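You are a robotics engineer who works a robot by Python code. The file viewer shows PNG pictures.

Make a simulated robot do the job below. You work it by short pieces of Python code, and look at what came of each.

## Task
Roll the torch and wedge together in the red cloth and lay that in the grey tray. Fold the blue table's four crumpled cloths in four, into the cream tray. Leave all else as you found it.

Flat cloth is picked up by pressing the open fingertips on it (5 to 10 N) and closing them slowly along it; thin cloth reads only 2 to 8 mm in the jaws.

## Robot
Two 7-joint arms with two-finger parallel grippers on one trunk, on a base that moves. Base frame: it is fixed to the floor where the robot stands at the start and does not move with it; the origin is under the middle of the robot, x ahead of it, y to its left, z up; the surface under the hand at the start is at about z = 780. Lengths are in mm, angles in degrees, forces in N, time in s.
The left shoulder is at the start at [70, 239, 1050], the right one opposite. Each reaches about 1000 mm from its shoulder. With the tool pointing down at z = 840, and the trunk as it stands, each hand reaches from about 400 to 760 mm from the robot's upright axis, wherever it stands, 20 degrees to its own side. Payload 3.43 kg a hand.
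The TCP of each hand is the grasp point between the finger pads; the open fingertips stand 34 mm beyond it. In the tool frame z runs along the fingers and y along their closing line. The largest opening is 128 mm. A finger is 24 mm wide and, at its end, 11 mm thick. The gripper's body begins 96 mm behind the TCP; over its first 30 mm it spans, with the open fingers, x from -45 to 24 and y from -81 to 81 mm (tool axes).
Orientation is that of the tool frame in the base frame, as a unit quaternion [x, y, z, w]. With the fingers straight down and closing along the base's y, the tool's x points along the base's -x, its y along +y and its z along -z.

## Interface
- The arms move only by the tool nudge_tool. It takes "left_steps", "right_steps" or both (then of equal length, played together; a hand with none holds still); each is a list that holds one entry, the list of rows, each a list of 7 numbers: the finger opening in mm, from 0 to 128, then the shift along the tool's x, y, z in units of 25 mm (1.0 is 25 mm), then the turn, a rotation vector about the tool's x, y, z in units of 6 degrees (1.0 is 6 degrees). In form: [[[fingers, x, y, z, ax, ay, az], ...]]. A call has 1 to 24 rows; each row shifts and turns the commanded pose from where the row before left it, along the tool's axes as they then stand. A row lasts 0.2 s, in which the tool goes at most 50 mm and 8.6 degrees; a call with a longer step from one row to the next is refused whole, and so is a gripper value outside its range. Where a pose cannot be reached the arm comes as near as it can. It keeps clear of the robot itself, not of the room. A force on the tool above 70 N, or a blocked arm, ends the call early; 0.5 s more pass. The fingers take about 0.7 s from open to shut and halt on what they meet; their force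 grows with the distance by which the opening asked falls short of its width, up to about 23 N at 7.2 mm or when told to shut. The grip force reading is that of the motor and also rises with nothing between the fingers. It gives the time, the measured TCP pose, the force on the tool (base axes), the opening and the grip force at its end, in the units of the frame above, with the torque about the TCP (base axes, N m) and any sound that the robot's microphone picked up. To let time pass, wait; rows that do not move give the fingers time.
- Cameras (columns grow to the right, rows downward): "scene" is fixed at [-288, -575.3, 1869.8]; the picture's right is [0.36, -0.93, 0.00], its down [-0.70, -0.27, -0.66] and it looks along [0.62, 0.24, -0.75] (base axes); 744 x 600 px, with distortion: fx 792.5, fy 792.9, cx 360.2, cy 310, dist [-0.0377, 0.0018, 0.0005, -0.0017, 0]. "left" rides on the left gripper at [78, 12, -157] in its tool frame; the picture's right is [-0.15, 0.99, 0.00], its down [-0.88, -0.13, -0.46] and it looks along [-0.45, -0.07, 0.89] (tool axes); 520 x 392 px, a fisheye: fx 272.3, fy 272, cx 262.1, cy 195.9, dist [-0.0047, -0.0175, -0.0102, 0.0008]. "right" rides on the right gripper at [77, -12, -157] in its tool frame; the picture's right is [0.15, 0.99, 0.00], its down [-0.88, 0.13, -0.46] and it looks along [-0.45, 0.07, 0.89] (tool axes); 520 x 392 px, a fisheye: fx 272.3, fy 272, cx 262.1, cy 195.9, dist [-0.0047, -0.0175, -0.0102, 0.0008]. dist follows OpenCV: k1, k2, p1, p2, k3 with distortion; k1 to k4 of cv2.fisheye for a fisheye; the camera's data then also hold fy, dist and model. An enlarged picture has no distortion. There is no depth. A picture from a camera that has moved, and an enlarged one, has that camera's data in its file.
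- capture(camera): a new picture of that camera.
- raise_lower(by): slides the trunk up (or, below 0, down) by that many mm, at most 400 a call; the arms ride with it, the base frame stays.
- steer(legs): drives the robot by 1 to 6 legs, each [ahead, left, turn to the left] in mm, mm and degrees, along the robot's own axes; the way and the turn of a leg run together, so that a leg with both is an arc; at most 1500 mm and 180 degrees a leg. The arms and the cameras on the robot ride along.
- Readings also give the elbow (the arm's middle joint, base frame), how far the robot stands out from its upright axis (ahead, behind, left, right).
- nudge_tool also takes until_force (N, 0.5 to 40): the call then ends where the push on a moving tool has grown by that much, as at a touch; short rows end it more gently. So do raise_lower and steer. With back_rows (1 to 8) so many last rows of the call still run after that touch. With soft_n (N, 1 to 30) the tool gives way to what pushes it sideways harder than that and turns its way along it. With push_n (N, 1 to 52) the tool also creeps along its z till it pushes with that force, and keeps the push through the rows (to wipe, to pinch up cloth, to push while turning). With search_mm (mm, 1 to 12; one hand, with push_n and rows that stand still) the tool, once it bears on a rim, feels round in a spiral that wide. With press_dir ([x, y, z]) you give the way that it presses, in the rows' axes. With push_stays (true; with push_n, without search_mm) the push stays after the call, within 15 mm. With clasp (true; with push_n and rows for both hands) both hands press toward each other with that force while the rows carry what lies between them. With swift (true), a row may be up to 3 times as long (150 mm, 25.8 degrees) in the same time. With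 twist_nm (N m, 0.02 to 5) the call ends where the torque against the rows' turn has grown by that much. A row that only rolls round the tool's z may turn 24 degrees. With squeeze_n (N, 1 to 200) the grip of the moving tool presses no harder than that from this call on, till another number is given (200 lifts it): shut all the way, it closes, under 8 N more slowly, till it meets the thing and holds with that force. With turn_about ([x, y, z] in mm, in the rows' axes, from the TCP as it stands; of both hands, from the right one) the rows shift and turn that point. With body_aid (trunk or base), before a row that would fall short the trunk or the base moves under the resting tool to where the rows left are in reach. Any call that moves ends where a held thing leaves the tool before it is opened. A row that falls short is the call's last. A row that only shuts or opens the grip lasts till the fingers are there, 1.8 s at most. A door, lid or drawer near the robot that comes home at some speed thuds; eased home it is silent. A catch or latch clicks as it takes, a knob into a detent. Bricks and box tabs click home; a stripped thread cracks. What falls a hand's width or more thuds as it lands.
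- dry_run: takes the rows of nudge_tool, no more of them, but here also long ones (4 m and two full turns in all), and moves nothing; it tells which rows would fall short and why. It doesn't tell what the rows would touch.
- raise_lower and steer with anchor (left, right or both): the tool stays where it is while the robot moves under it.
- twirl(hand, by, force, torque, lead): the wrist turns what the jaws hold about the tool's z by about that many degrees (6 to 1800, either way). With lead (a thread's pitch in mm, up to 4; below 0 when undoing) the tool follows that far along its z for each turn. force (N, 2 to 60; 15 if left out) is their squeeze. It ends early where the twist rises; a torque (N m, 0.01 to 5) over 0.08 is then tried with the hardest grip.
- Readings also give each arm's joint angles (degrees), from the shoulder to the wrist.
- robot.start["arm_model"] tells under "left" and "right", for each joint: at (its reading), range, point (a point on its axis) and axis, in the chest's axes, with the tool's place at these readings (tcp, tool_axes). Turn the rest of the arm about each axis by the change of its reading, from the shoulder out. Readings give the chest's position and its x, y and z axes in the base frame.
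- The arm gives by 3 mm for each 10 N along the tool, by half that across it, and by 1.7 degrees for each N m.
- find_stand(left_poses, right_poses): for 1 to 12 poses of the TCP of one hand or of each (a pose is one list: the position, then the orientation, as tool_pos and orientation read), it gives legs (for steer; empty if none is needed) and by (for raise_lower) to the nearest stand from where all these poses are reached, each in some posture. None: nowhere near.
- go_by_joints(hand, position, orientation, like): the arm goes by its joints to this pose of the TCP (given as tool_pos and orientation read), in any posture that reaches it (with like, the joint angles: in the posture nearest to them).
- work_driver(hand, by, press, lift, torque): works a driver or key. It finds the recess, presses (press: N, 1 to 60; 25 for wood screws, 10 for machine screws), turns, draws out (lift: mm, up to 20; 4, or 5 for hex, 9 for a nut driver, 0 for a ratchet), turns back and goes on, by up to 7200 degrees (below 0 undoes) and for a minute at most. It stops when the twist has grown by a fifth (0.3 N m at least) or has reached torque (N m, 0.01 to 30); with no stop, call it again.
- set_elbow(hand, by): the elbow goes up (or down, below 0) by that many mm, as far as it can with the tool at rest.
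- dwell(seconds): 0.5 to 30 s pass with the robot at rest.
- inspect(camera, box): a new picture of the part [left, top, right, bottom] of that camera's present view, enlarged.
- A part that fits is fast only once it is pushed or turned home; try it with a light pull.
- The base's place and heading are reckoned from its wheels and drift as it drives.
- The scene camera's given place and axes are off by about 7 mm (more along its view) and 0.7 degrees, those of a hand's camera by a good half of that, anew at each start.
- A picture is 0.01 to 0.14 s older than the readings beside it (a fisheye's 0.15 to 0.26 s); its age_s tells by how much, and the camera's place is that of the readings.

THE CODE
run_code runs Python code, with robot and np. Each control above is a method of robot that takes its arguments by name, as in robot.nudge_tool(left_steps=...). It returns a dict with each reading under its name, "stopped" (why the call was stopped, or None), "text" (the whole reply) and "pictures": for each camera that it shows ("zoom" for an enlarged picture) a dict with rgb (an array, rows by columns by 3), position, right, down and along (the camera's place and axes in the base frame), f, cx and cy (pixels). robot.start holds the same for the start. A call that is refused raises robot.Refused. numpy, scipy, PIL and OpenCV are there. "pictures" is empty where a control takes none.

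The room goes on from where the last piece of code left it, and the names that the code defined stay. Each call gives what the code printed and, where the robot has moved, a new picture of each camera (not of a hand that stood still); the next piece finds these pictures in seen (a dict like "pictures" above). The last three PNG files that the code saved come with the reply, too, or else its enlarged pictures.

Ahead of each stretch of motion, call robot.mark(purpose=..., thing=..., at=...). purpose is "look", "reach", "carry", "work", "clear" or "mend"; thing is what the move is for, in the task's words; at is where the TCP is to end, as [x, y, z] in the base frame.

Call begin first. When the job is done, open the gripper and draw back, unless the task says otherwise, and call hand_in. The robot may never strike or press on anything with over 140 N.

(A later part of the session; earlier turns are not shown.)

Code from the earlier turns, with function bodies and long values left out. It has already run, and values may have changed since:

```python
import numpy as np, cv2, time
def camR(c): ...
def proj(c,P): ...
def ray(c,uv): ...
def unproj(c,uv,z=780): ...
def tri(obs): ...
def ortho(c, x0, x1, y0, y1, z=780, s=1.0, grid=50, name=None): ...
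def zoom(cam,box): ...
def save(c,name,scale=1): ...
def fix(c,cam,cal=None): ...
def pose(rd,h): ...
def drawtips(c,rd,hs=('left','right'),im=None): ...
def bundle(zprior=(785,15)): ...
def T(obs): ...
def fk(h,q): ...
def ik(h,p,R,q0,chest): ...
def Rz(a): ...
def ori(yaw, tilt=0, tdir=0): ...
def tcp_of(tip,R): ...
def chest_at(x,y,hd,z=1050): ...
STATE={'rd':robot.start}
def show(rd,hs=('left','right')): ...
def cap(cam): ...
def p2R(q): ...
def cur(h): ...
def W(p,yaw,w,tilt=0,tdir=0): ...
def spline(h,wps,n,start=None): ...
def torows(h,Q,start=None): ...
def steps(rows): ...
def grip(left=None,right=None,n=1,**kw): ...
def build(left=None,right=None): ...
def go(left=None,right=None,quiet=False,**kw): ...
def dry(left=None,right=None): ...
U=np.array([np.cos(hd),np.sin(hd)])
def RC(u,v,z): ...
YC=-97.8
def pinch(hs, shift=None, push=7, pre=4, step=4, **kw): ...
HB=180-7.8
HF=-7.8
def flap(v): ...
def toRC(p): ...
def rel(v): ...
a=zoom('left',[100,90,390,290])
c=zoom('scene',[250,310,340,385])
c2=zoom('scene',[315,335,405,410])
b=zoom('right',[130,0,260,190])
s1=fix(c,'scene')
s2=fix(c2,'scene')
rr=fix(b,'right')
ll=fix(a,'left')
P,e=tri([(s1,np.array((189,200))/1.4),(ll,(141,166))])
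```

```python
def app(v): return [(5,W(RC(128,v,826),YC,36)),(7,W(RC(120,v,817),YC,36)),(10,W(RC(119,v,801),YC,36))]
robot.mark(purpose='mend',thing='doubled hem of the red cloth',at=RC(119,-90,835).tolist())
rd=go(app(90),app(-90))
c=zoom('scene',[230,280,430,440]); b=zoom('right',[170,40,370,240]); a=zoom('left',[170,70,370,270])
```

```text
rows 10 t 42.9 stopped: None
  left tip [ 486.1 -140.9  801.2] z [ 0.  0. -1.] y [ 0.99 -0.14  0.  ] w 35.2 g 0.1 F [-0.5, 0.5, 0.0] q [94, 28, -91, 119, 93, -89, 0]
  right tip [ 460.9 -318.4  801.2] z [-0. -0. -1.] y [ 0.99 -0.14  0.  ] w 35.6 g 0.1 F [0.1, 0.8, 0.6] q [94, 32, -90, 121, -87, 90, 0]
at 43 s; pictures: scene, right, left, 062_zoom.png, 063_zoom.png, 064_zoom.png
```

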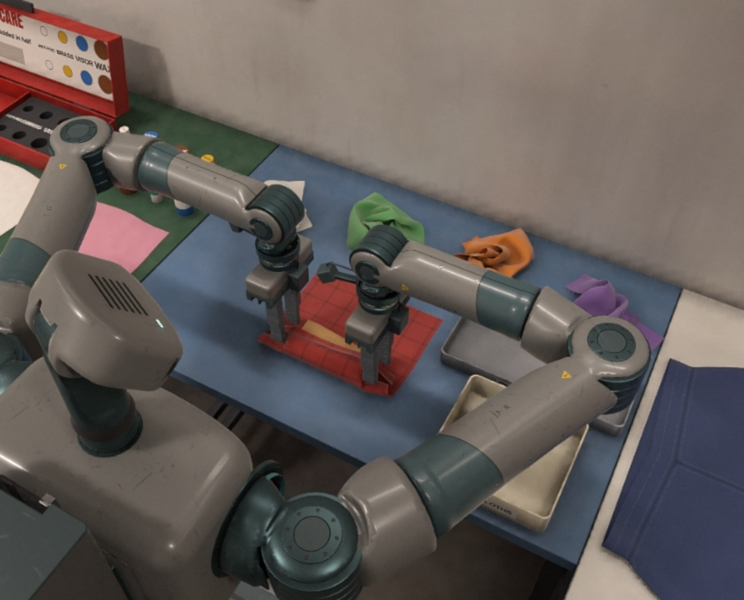

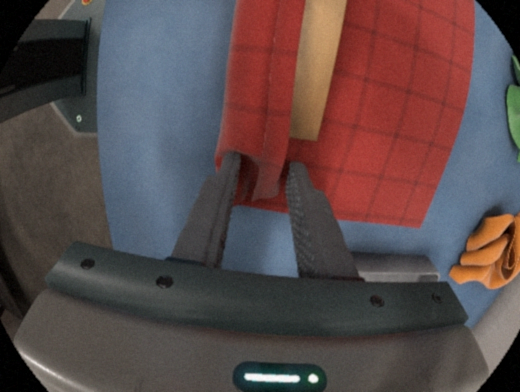

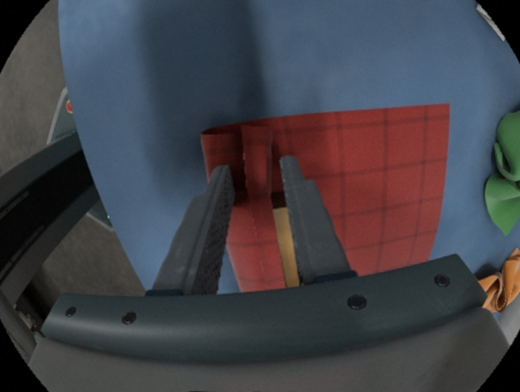

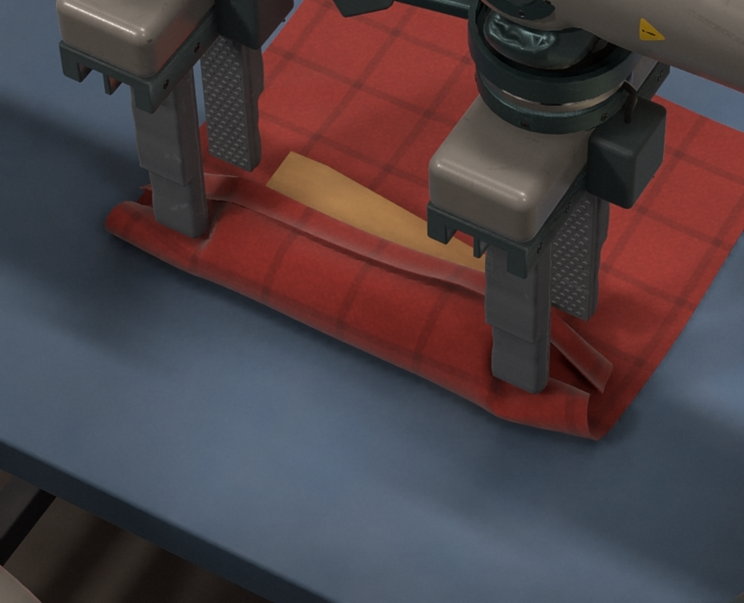

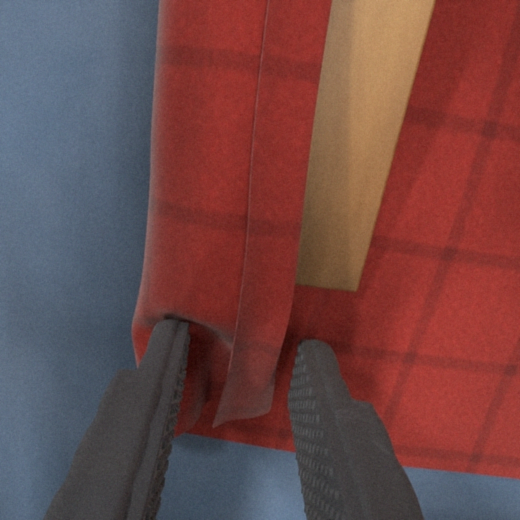

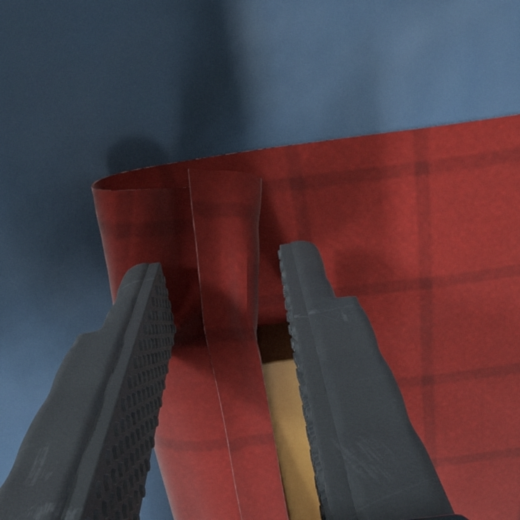

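```python
rd=pinch(['left','right'],shift={h:np.r_[17*U,0] for h in ('left','right')},push=0,pre=0,step=5)
c=zoom('scene',[230,280,430,440]); b=zoom('right',[170,40,370,240]); a=zoom('left',[170,70,370,270])
```

```text
t 45.2 stopped: None
  left tip [ 502.4 -143.3  800.7] z [ 0.    0.01 -1.  ] y [ 0.99 -0.14  0.  ] w 2.4 g 2.7 F [-0.4, 0.6, -0.2] q [94, 28, -91, 116, 93, -90, -3]
  right tip [ 477.6 -320.4  801.2] z [-0.  0. -1.] y [ 0.99 -0.14 -0.  ] w 2.4 g 23.0 F [-0.5, -0.2, 0.4] q [93, 31, -90, 118, -87, 90, -3]
at 45 s; pictures: scene, right, left, 067_zoom.png, 068_zoom.png, 069_zoom.png
```

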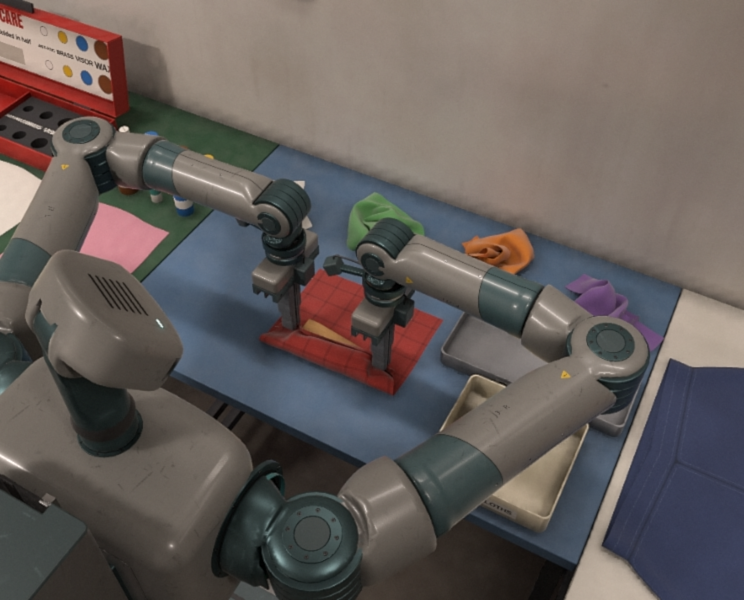

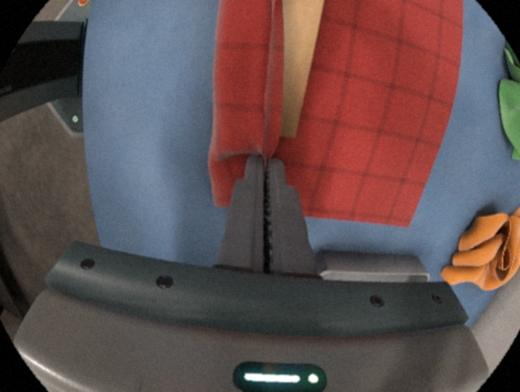

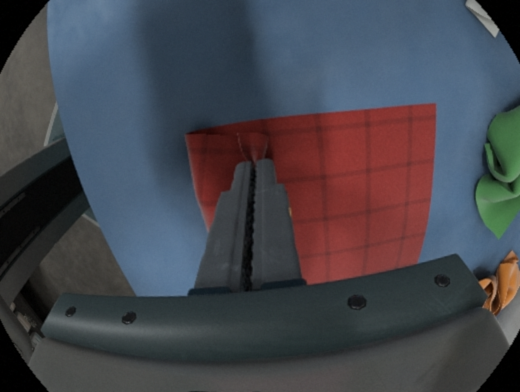

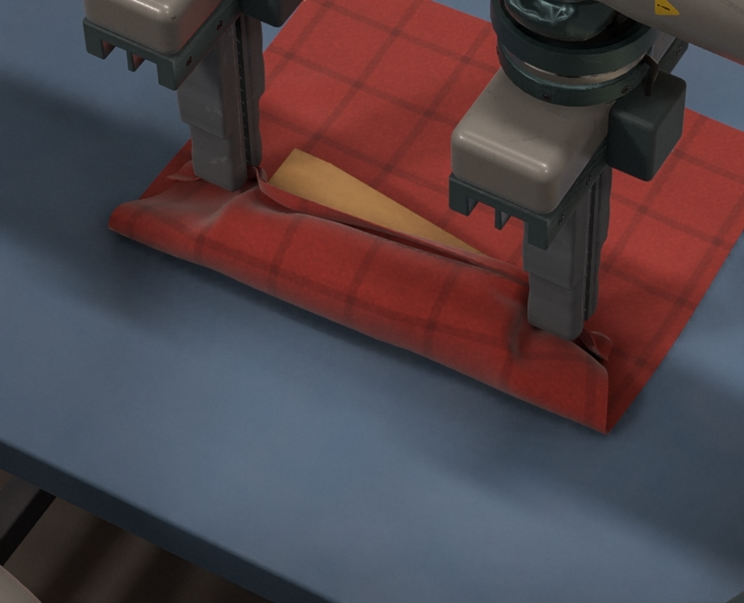

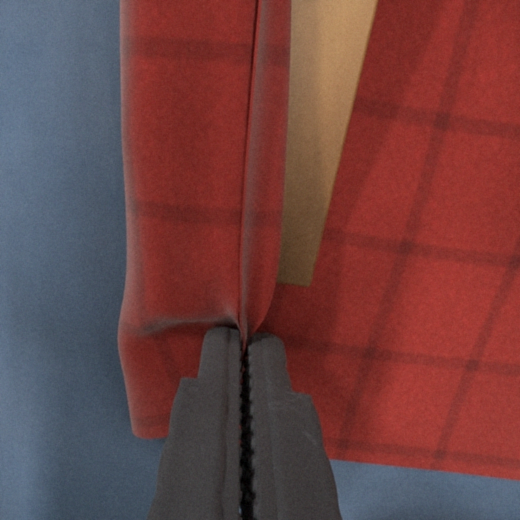

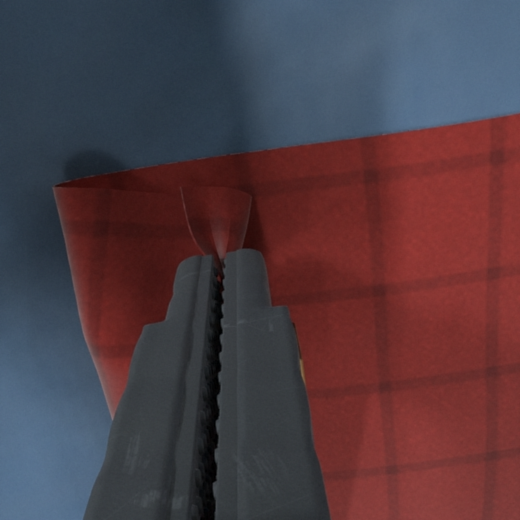

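```python
def drw(v): return [(4,W(RC(148,v,812),YC,0,8,HB)),(9,W(RC(166,v,810),YC,0,18,HB))]
robot.mark(purpose='mend',thing='doubled hem of the red cloth',at=RC(176,-90,842).tolist())
rd=go(drw(90),drw(-90))
c=zoom('scene',[240,270,440,430]); b=zoom('right',[150,20,370,240]); a=zoom('left',[150,70,370,290])
```

```text
rows 9 t 48.4 stopped: None
  left tip [ 532.6 -147.7  810.2] z [-0.31  0.04 -0.95] y [ 0.94 -0.13 -0.31] w 2.4 g 2.5 F [-1.4, 0.5, -1.0] q [92, 24, -89, 94, 108, -98, -19]
  right tip [ 508.5 -326.2  809.9] z [-0.3   0.04 -0.95] y [ 0.94 -0.13 -0.31] w 2.4 g 22.3 F [-1.0, -0.1, 0.3] q [92, 27, -90, 96, -71, 97, -20]
at 48 s; pictures: scene, right, left, 072_zoom.png, 073_zoom.png, 074_zoom.png
```

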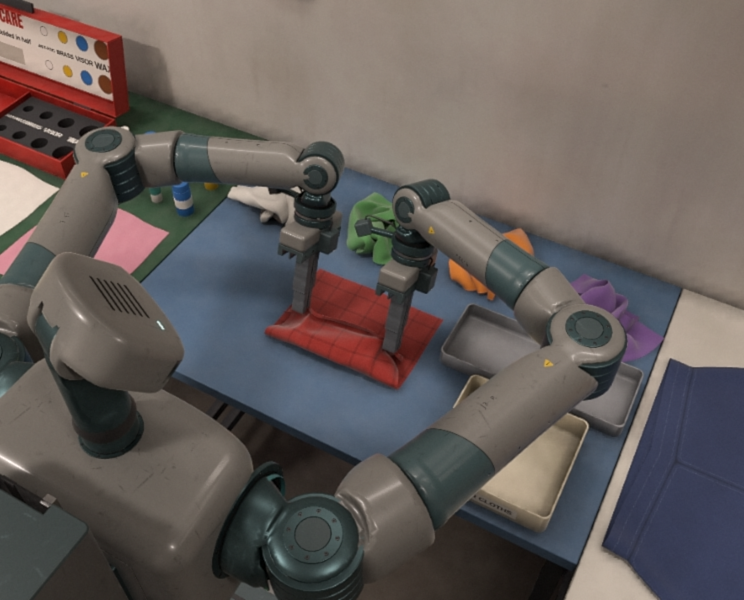

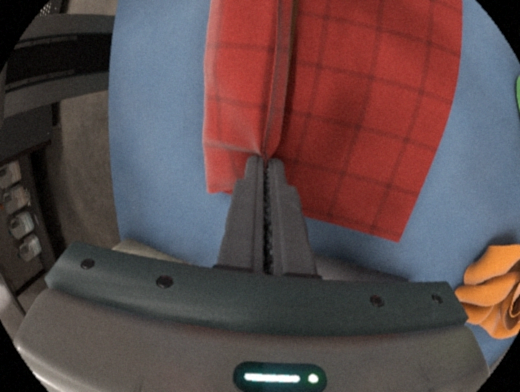

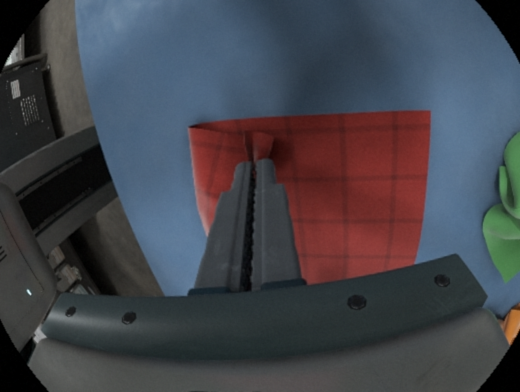

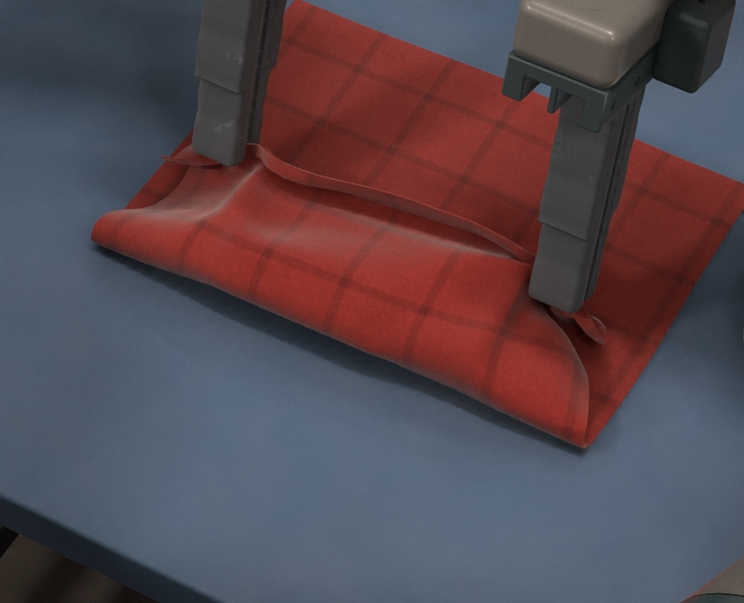

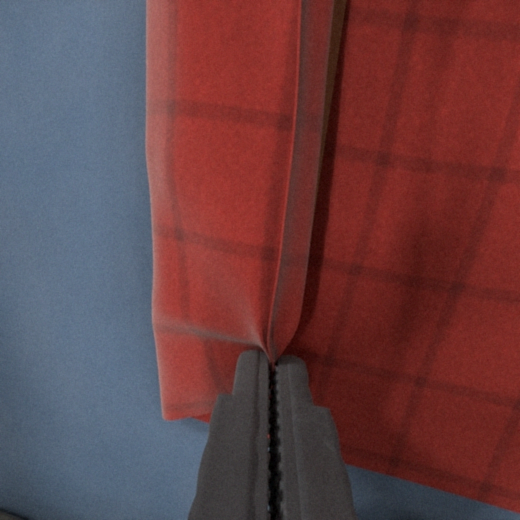

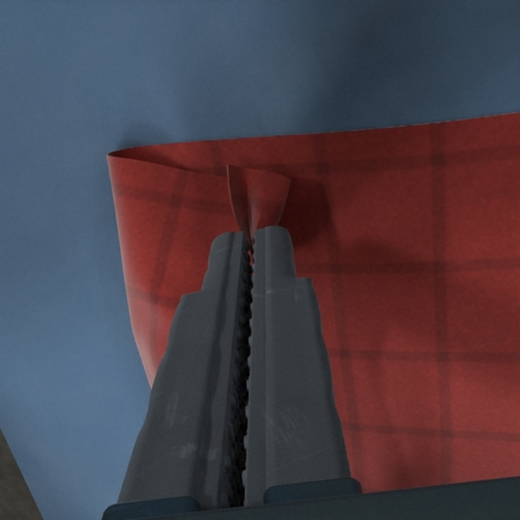

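```python
s1=fix(c,'scene'); rr=fix(b,'right'); ll=fix(a,'left')
print('rear silhouette (right cam, z805)',toRC(unproj(rr,[(146,20),(148,150),(152,240),(155,325)],805)))
print('rear loop ends',toRC(unproj(s1,[(92,238),(586,446)],783)))
print('rear silhouette scene z790',toRC(unproj(s1,[(185,278),(250,301),(330,340),(410,372),(480,403)],787)))
print('wedge far edge',toRC(unproj(rr,[(347,5),(332,120),(322,190)],782)))
for p,q in [((386,196),(292,120)),((455,222),(283,258)),((262,255),None)]:
    if q: P,e=tri([(s1,p),(rr,q)]); print(toRC(P),e)
print('far corners',toRC(unproj(fix(seen['right'],'right'),[(399,241)],780)),toRC(unproj(fix(seen['left'],'left'),[(431,111)],780)))
ortho(fix(cap('right'),'right'),400,700,-420,-60,z=800,s=2.5,name='a.png')
```

```text
rear silhouette (right cam, z805) [[103.8  20.2 805. ]
 [106.2 -17.4 805. ]
 [109.2 -47.9 805. ]
 [112.3 -81.2 805. ]]
rear loop ends [[ 105.8  129.4  783. ]
 [ 114.2 -130.9  783. ]]
rear silhouette scene z790 [[104.5  75.9 787. ]
 [107.8  42.2 787. ]
 [106.5  -1.9 787. ]
 [108.7 -43.  787. ]
 [109.1 -79.3 787. ]]
wedge far edge [[164.3  34.3 782. ]
 [166.1   1.7 782. ]
 [167.  -21.2 782. ]]
[[164.1  -1.4 829.3]] [2.2, 2.2]
[[167.1 -37.6 829.8]] [3.4, 3.4]
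far corners [[ 289.7 -131.6  780. ]] [[294.9 127.8 780. ]]
at 48 s; pictures: a.png
```

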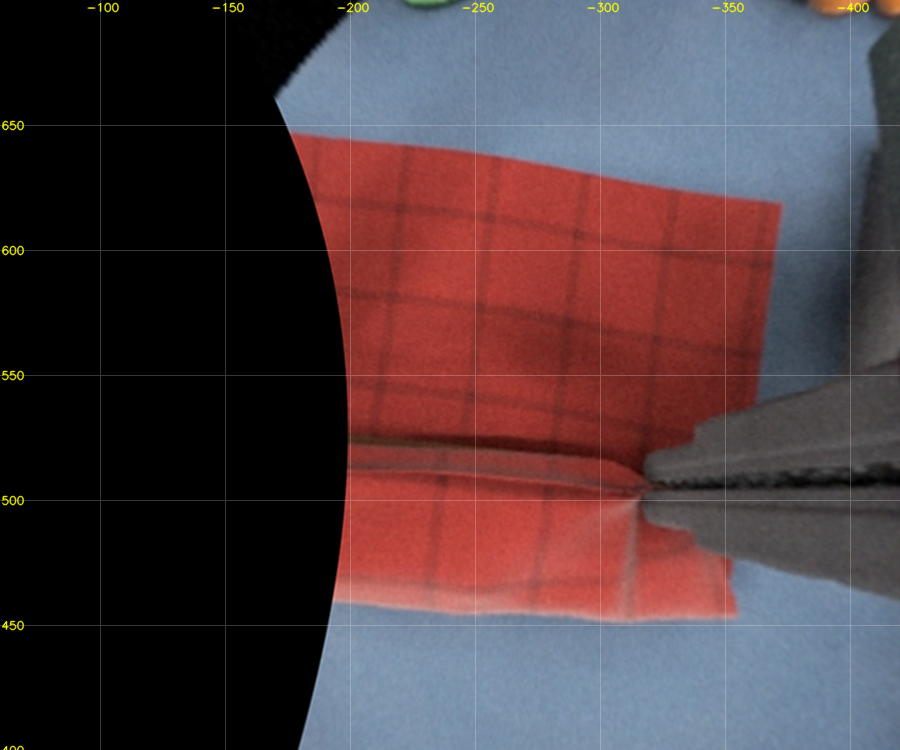

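```python
def rel(v): return [(3,W(RC(170,v,797),YC,0,22,HB)),(5,W(RC(178,v,792),YC,22,22,HB)),(9,W(RC(208,v,790),YC,24,15,HB)),(12,W(RC(240,v,800),YC,24,6,HB))]
robot.mark(purpose='clear',thing='red cloth',at=RC(243,-90,834).tolist())
rd=go(rel(90),rel(-90))
c=zoom('scene',[240,270,440,430]); b=zoom('right',[100,20,340,240]); a=zoom('left',[90,70,330,290])
```

```text
rows 12 t 51.6 stopped: None
  left tip [ 606.1 -155.9  799.6] z [-0.11  0.01 -0.99] y [ 0.98 -0.14 -0.11] w 24.8 g 0.1 F [-0.2, 0.4, 0.1] q [93, 23, -91, 89, 99, -93, -24]
  right tip [ 581.4 -335.5  800.7] z [-0.1   0.01 -0.99] y [ 0.99 -0.13 -0.1 ] w 21.6 g 0.1 F [-0.5, -0.2, 0.3] q [93, 26, -91, 92, -82, 93, -23]
at 52 s; pictures: scene, right, left, 078_zoom.png, 079_zoom.png, 080_zoom.png
```

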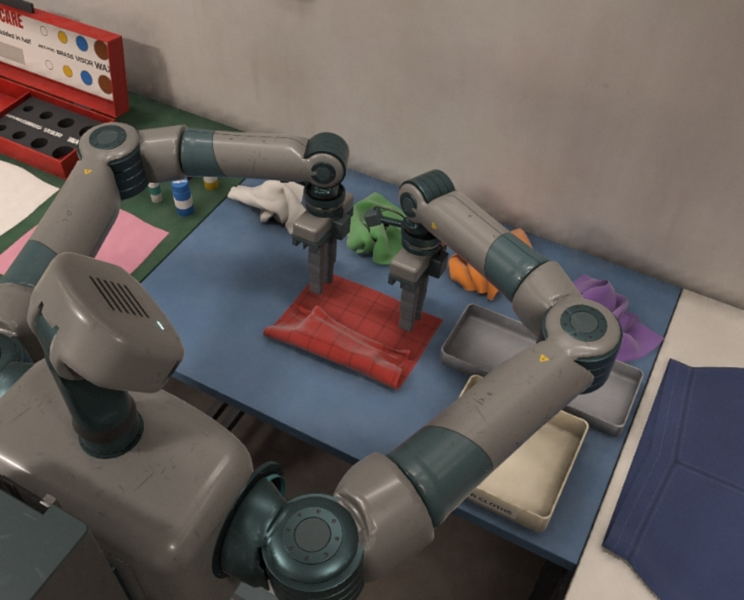

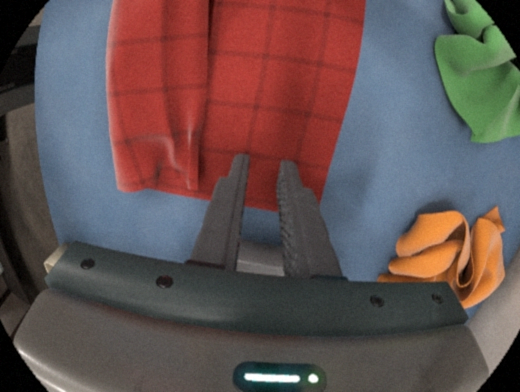

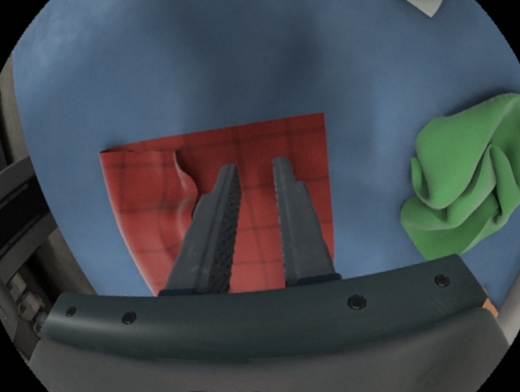

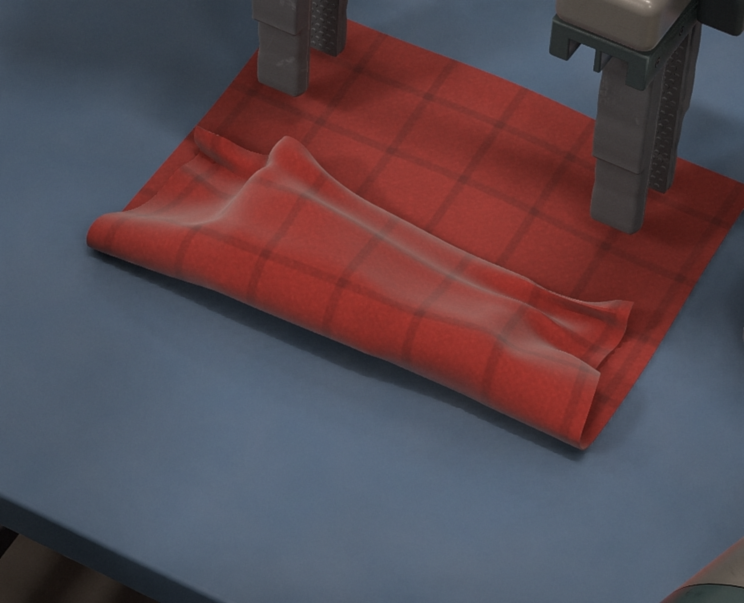

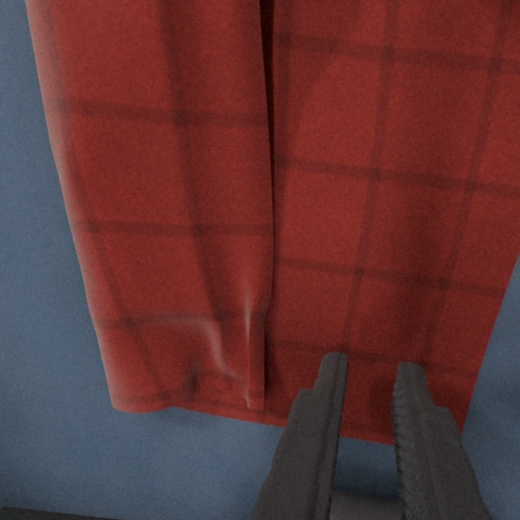

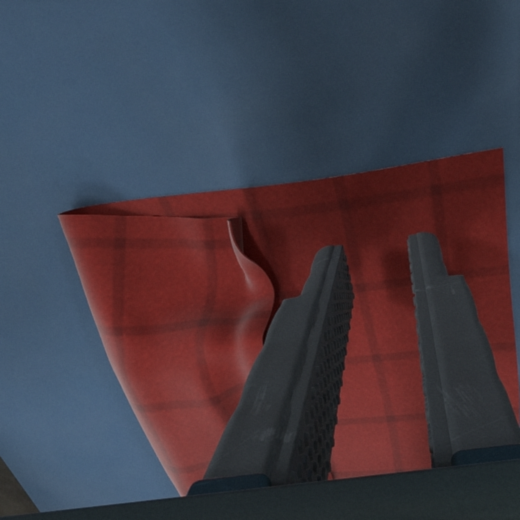

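```python
rr=fix(b,'right'); ll=fix(a,'left')
print(toRC(unproj(rr,[(520,255),(497,310),(478,365),(463,425)],780)), toRC(unproj(ll,[(503,149),(508,230),(513,300),(518,360)],780)))
def edge_u(v): return np.interp(v,[-90,90],[289.5,293.5])
def app(v): 
    u=edge_u(v)-3-12
    return [(3,W(RC(u-6,v,794),YC,25)),(6,W(RC(u,v,784),YC,25))]
robot.mark(purpose='reach',thing='far edge of the red cloth',at=RC(275,-90,818).tolist())
rd=go(app(90),app(-90))
b=zoom('right',[200,100,340,240]); a=zoom('left',[190,100,330,240])
```

```text
[[ 293.5  -28.1  780. ]
 [ 290.4  -52.6  780. ]
 [ 288.7  -79.8  780. ]
 [ 289.5 -113.   780. ]] [[294.3 128.2 780. ]
 [295.   94.7 780. ]
 [296.   61.  780. ]
 [297.3  27.8 780. ]]
rows 6 t 53.3 stopped: None
  left tip [ 645.  -162.5  783.5] z [ 0.  0. -1.] y [ 0.99 -0.13  0.  ] w 24.8 g 0.1 F [-0.2, 0.1, 0.3] q [92, 22, -92, 87, 92, -89, -25]
  right tip [ 615.9 -341.   782.9] z [ 0. -0. -1.] y [ 0.99 -0.13  0.  ] w 24.8 g 0.0 F [-0.5, 0.4, 0.5] q [92, 26, -92, 90, -88, 89, -24]
at 53 s; pictures: scene, right, left, 083_zoom.png, 084_zoom.png
```

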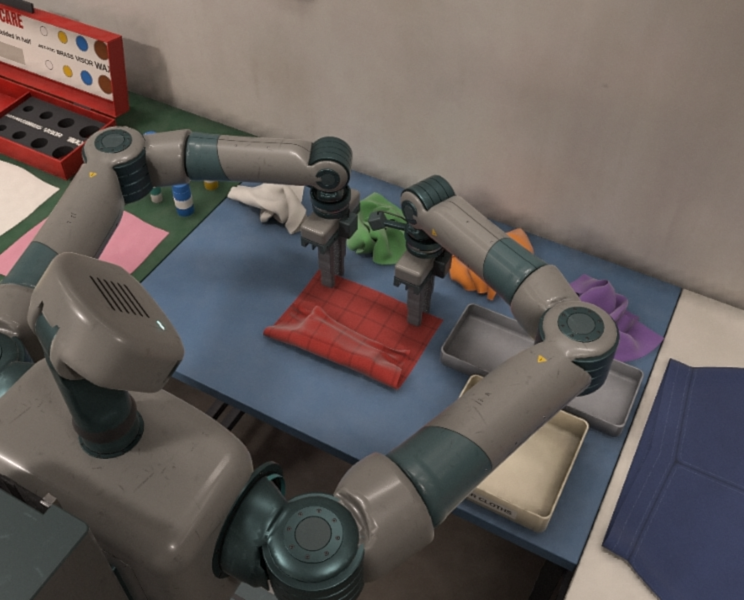

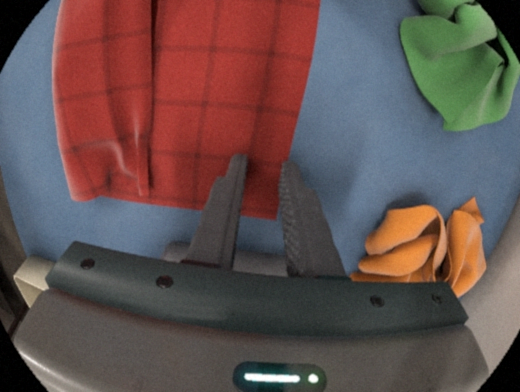

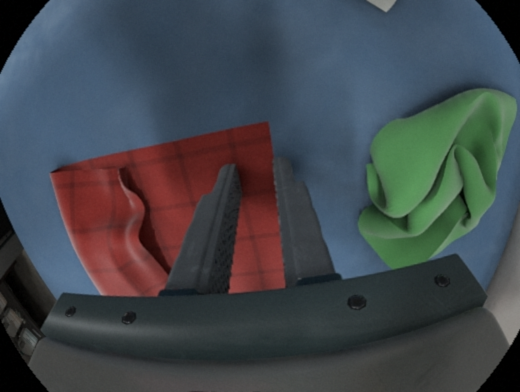

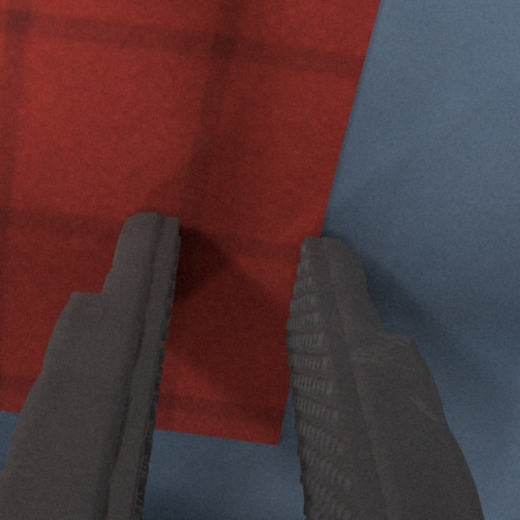

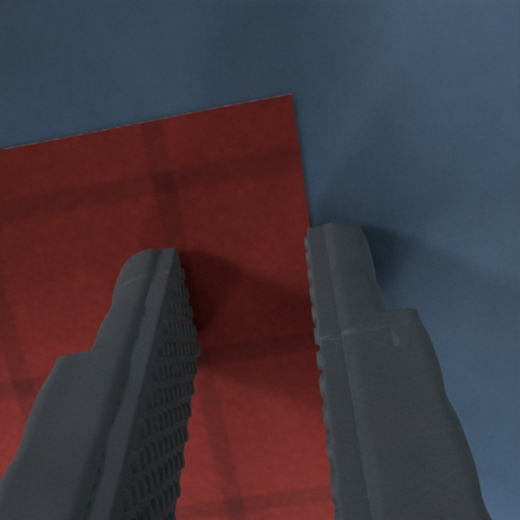

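```python
rd=pinch(['left','right'],shift={h:np.r_[-8*U,0] for h in ('left','right')},pre=3,step=3.6)
b=zoom('right',[200,100,340,240]); a=zoom('left',[190,100,330,240])
```

```text
t 55.9 stopped: None
  left tip [ 637.2 -162.2  781.2] z [ 0.01 -0.   -1.  ] y [ 0.99 -0.13  0.01] w 1.6 g 23.0 F [1.5, -0.1, 7.7] q [92, 22, -92, 89, 91, -88, -24]
  right tip [ 609.  -339.1  781. ] z [ 0. -0. -1.] y [ 0.99 -0.14  0.  ] w 1.6 g 23.2 F [1.6, 0.2, 7.1] q [92, 26, -92, 92, -89, 89, -23]
at 56 s; pictures: scene, right, left, 087_zoom.png, 088_zoom.png
```

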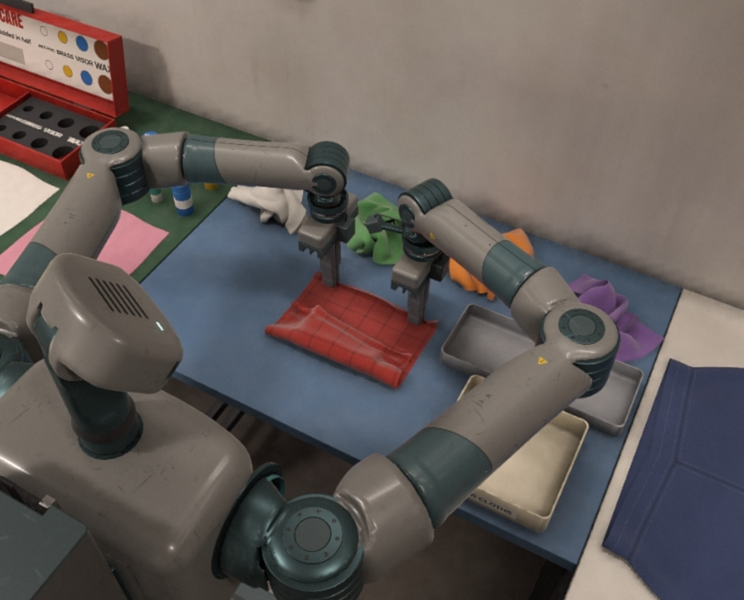

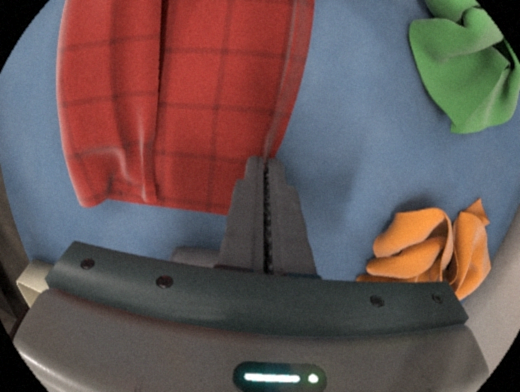

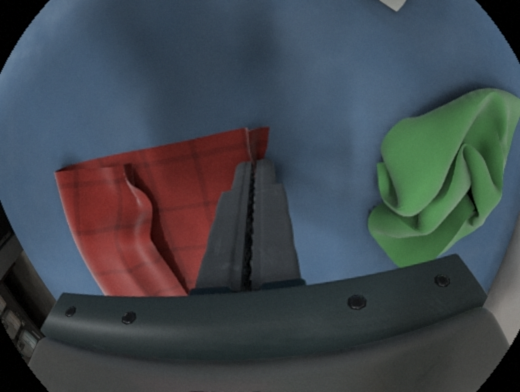

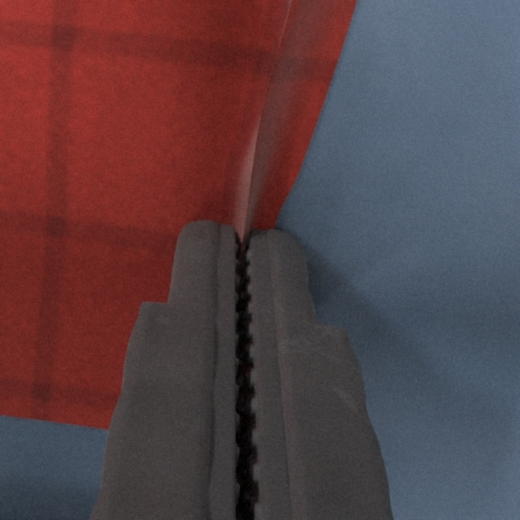

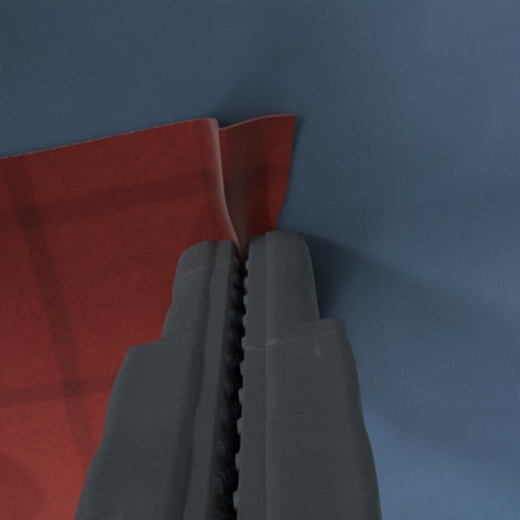

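```python
_cur0=cur
def cur(h):
    q=_cur0(h); F=STATE['rd'][h+'_force']
    if F[2]>3: q[2]-=0.33*F[2]
    return q
def flap(v): return [(4,W(RC(246,v,828),YC,0,3,HF)),(7,W(RC(198,v,860),YC,0,8,HF)),(10,W(RC(147,v,857),YC,0,14,HF)),(13,W(RC(114,v,828),YC,0,19,HF)),(16,W(RC(104,v,809),YC,0,20,HF))]
dry(flap(90),flap(-90))
robot.mark(purpose='work',thing='red cloth round the torch and wedge',at=RC(92,-90,841).tolist())
rd=go(flap(90),flap(-90))
c=zoom('scene',[240,270,440,430]); b=zoom('right',[150,20,390,240]); a=zoom('left',[150,70,390,290])
```

```text
16 rows every row is in reach
rows 16 t 59.6 stopped: None
  left tip [ 471.1 -138.4  808.8] z [ 0.33 -0.04 -0.94] y [ 0.93 -0.13  0.33] w 1.6 g 23.0 F [1.5, -1.1, 0.3] q [96, 27, -94, 136, 75, -92, 19]
  right tip [ 446.7 -318.6  809.5] z [ 0.33 -0.04 -0.94] y [ 0.93 -0.13  0.34] w 1.6 g 23.0 F [0.3, 0.8, -0.2] q [96, 31, -93, 139, -106, 92, 18]
at 60 s; pictures: scene, right, left, 092_zoom.png, 093_zoom.png, 094_zoom.png
```

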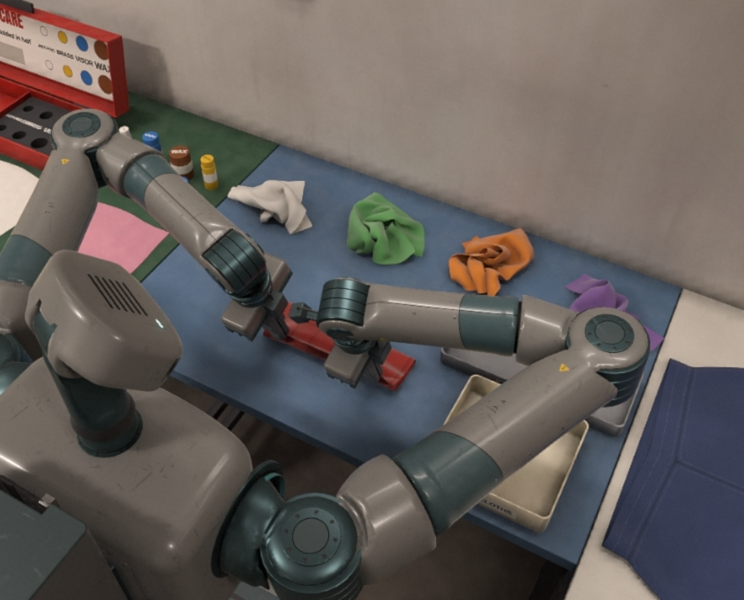

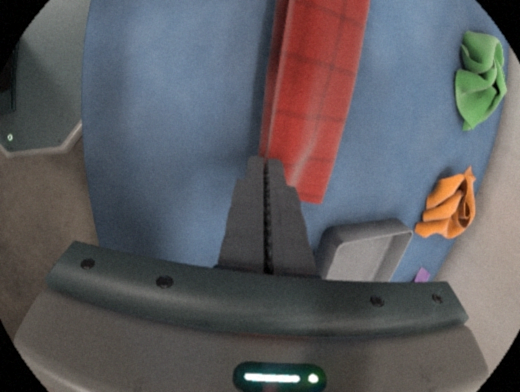

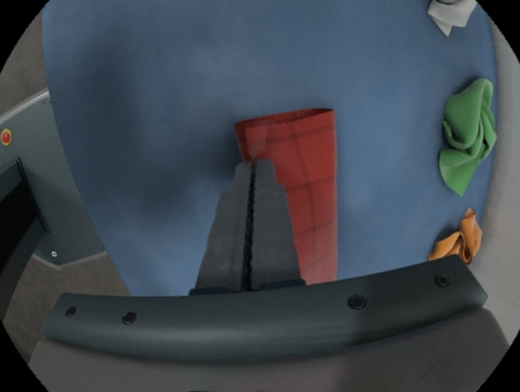

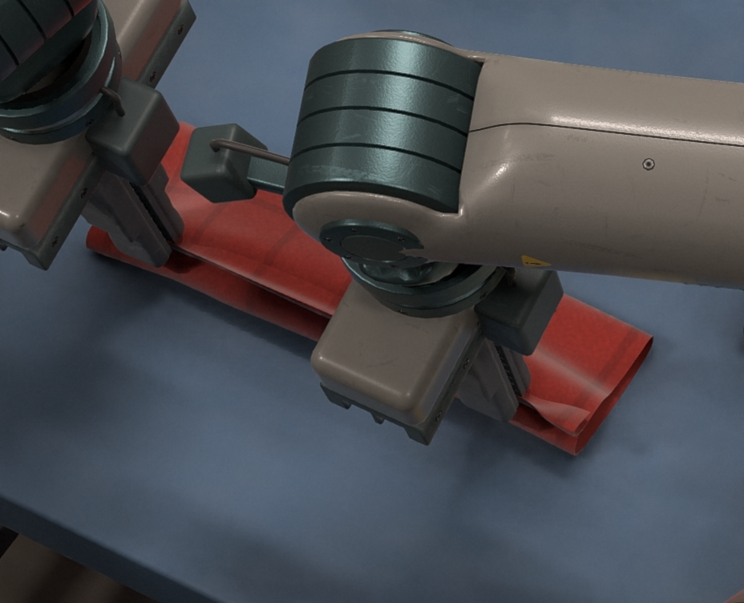

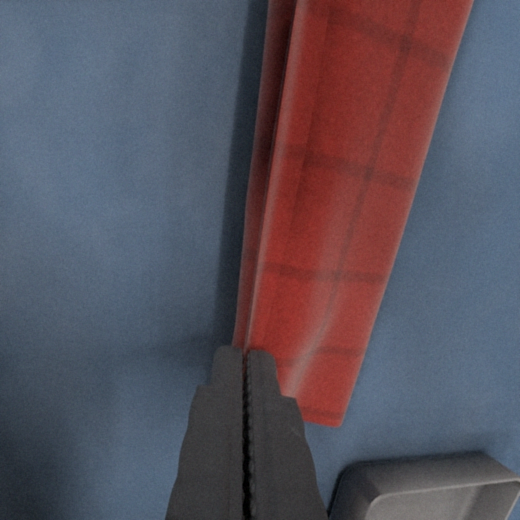

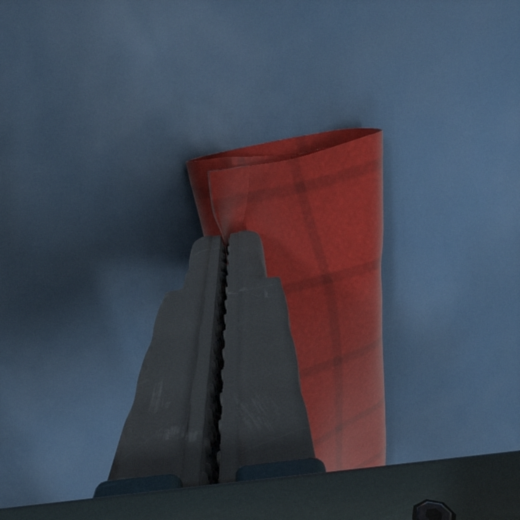

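```python
s1=fix(c,'scene'); rr=fix(b,'right'); ll=fix(a,'left')
print('left end far,near,edge',toRC(unproj(ll,[(381,130),(188,162)],786)),toRC(unproj(ll,[(209,171)],803)))
print('far silhouette',toRC(unproj(rr,[(470,10),(416,182),(385,280),(341,426)],800)))
print('near silhouette',toRC(unproj(rr,[(267,5),(251,150),(240,280),(233,340)],795)))
print('edge',toRC(unproj(rr,[(296,5),(277,150),(258,275)],812)))
print('right end',toRC(unproj(s1,[(575,455),(653,338)],786)))
c=zoom('scene',[270,315,420,400])
```

```text
left end far,near,edge [[188.8 122.6 786. ]
 [101.7 127.2 786. ]] [[105.1 125.7 803. ]]
far silhouette [[ 175.3   51.3  800. ]
 [ 173.3   -6.4  800. ]
 [ 171.7  -47.7  800. ]
 [ 170.2 -125.9  800. ]]
near silhouette [[ 97.6  36.1 795. ]
 [ 99.   -6.  795. ]
 [102.  -54.  795. ]
 [102.8 -80.7 795. ]]
edge [[100.8  33.3 812. ]
 [102.1  -5.5 812. ]
 [102.5 -48.1 812. ]]
right end [[ 105.5 -129.7  786. ]
 [ 181.4 -130.7  786. ]]
at 60 s; pictures: 096_zoom.png
```

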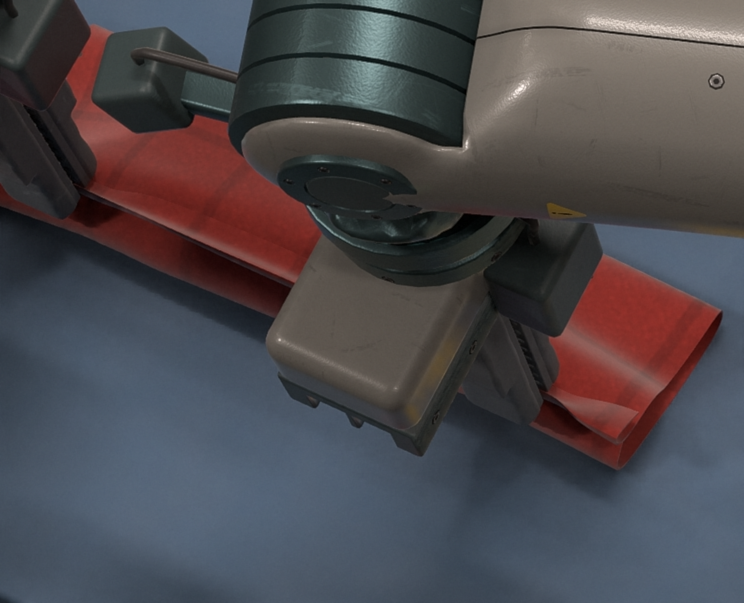

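```python
def tight(v): return [(4,W(RC(91,v,803),YC,0,18,HF)),(8,W(RC(86,v,789),YC,0,16,HF))]
dry(tight(90),tight(-90))
robot.mark(purpose='work',thing='red cloth round the torch and wedge',at=RC(77,-90,822).tolist())
rd=go(tight(90),tight(-90))
c=zoom('scene',[240,290,430,430]); b=zoom('right',[150,20,390,240]); a=zoom('left',[150,70,390,290])
```

```text
8 rows every row is in reach
rows 8 t 61.6 stopped: None
  left tip [ 453.8 -136.8  789.4] z [ 0.28 -0.04 -0.96] y [ 0.95 -0.13  0.28] w 1.6 g 22.5 F [1.0, -0.2, 1.1] q [94, 27, -95, 137, 75, -91, 20]
  right tip [ 428.9 -314.6  788.9] z [ 0.28 -0.04 -0.96] y [ 0.95 -0.13  0.28] w 1.6 g 23.2 F [0.0, -0.1, 0.6] q [94, 30, -94, 139, -105, 92, 19]
at 62 s; pictures: scene, right, left, 099_zoom.png, 100_zoom.png, 101_zoom.png
```

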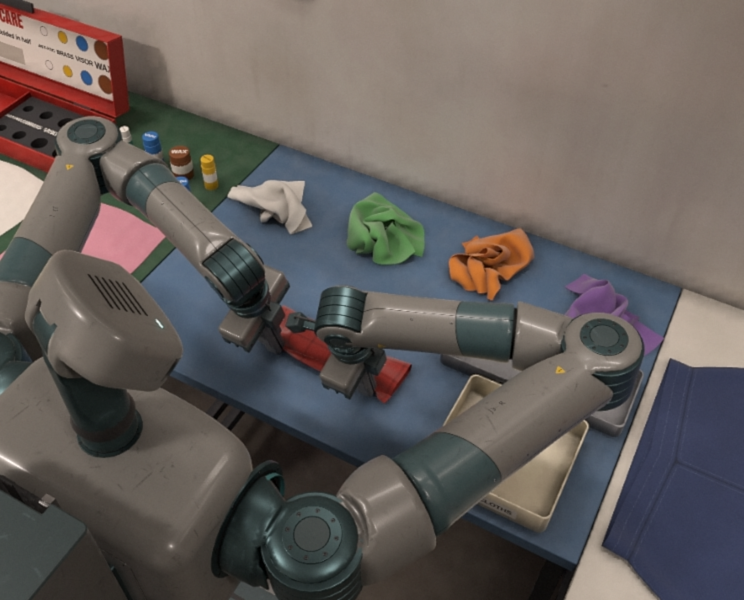

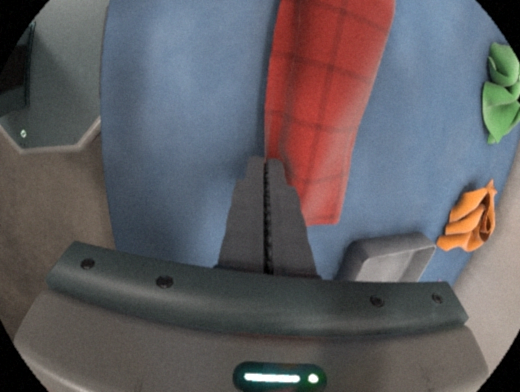

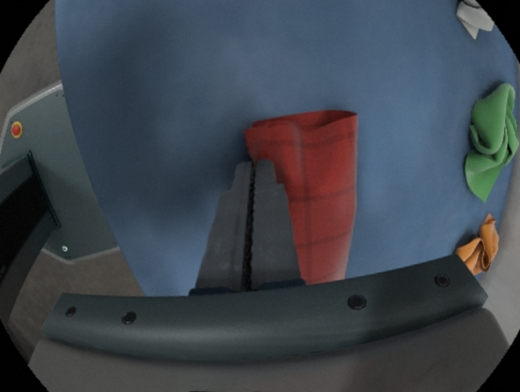

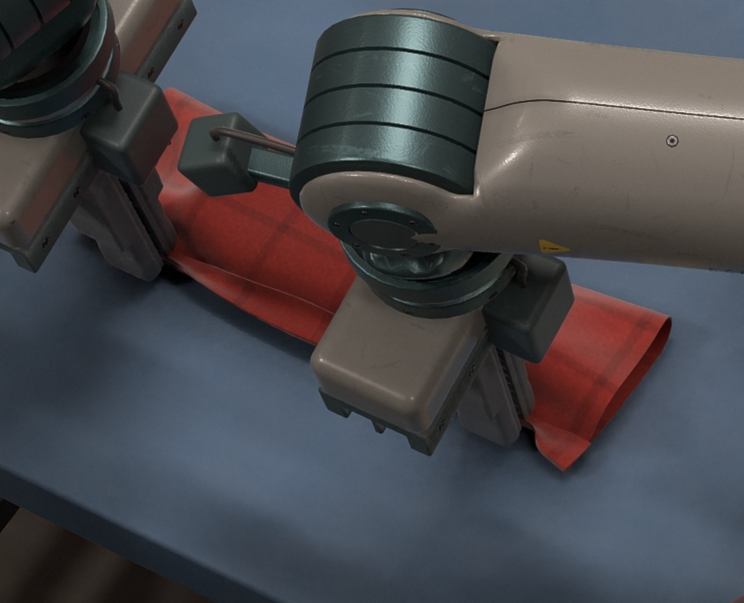

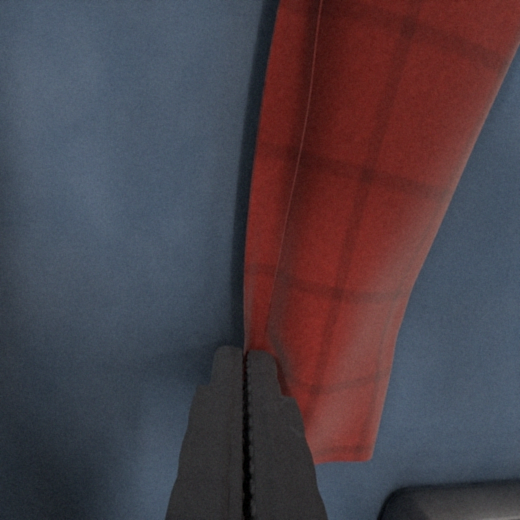

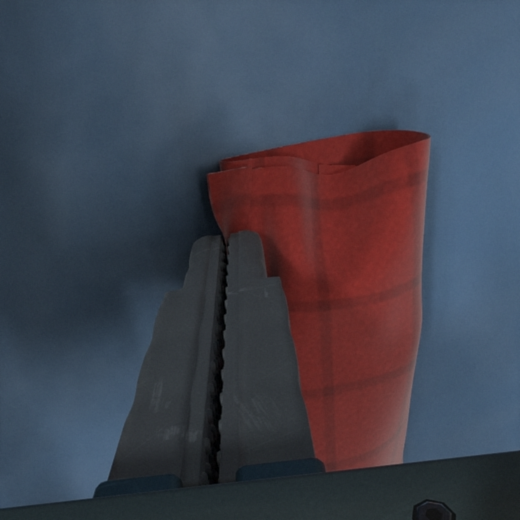

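```python
def rel(v): return [(1,W(RC(86,v,787),YC,0,15,HF)),(3,W(RC(78,v,786),YC,20,11,HF)),(6,W(RC(62,v,787),YC,22,4,HF)),(9,W(RC(58,v,815),YC,30,0,HF))]
Lw=rel(90)+[(14,W(RC(130,170,865),YC+8,45)),(20,W(RC(290,210,880),YC+25,45))]
Rw=rel(-90)+[(14,W(RC(100,-40,850),YC,80)),(20,W(RC(130,0,845),YC,100))]
dry(Lw,Rw)
robot.mark(purpose='reach',thing='the roll',at=RC(130,0,879).tolist())
rd=go(Lw,Rw)
c=zoom('scene',[240,290,430,430]); b=zoom('right',[150,20,390,260])
```

```text
20 rows every row is in reach
rows 20 t 67.0 stopped: None
  left tip [671.8 -45.1 879.4] z [-0. -0. -1.] y [ 0.96  0.29 -0.  ] w 43.6 g 0.0 F [-0.3, 0.3, 0.1] q [100, 34, -89, 87, 98, -96, -12]
  right tip [ 484.9 -232.5  844.7] z [-0. -0. -1.] y [ 0.99 -0.14 -0.  ] w 99.6 g 0.0 F [-0.5, 0.1, 0.4] q [98, 19, -88, 111, -82, 91, 3]
at 67 s; pictures: scene, right, left, 105_zoom.png, 106_zoom.png
```

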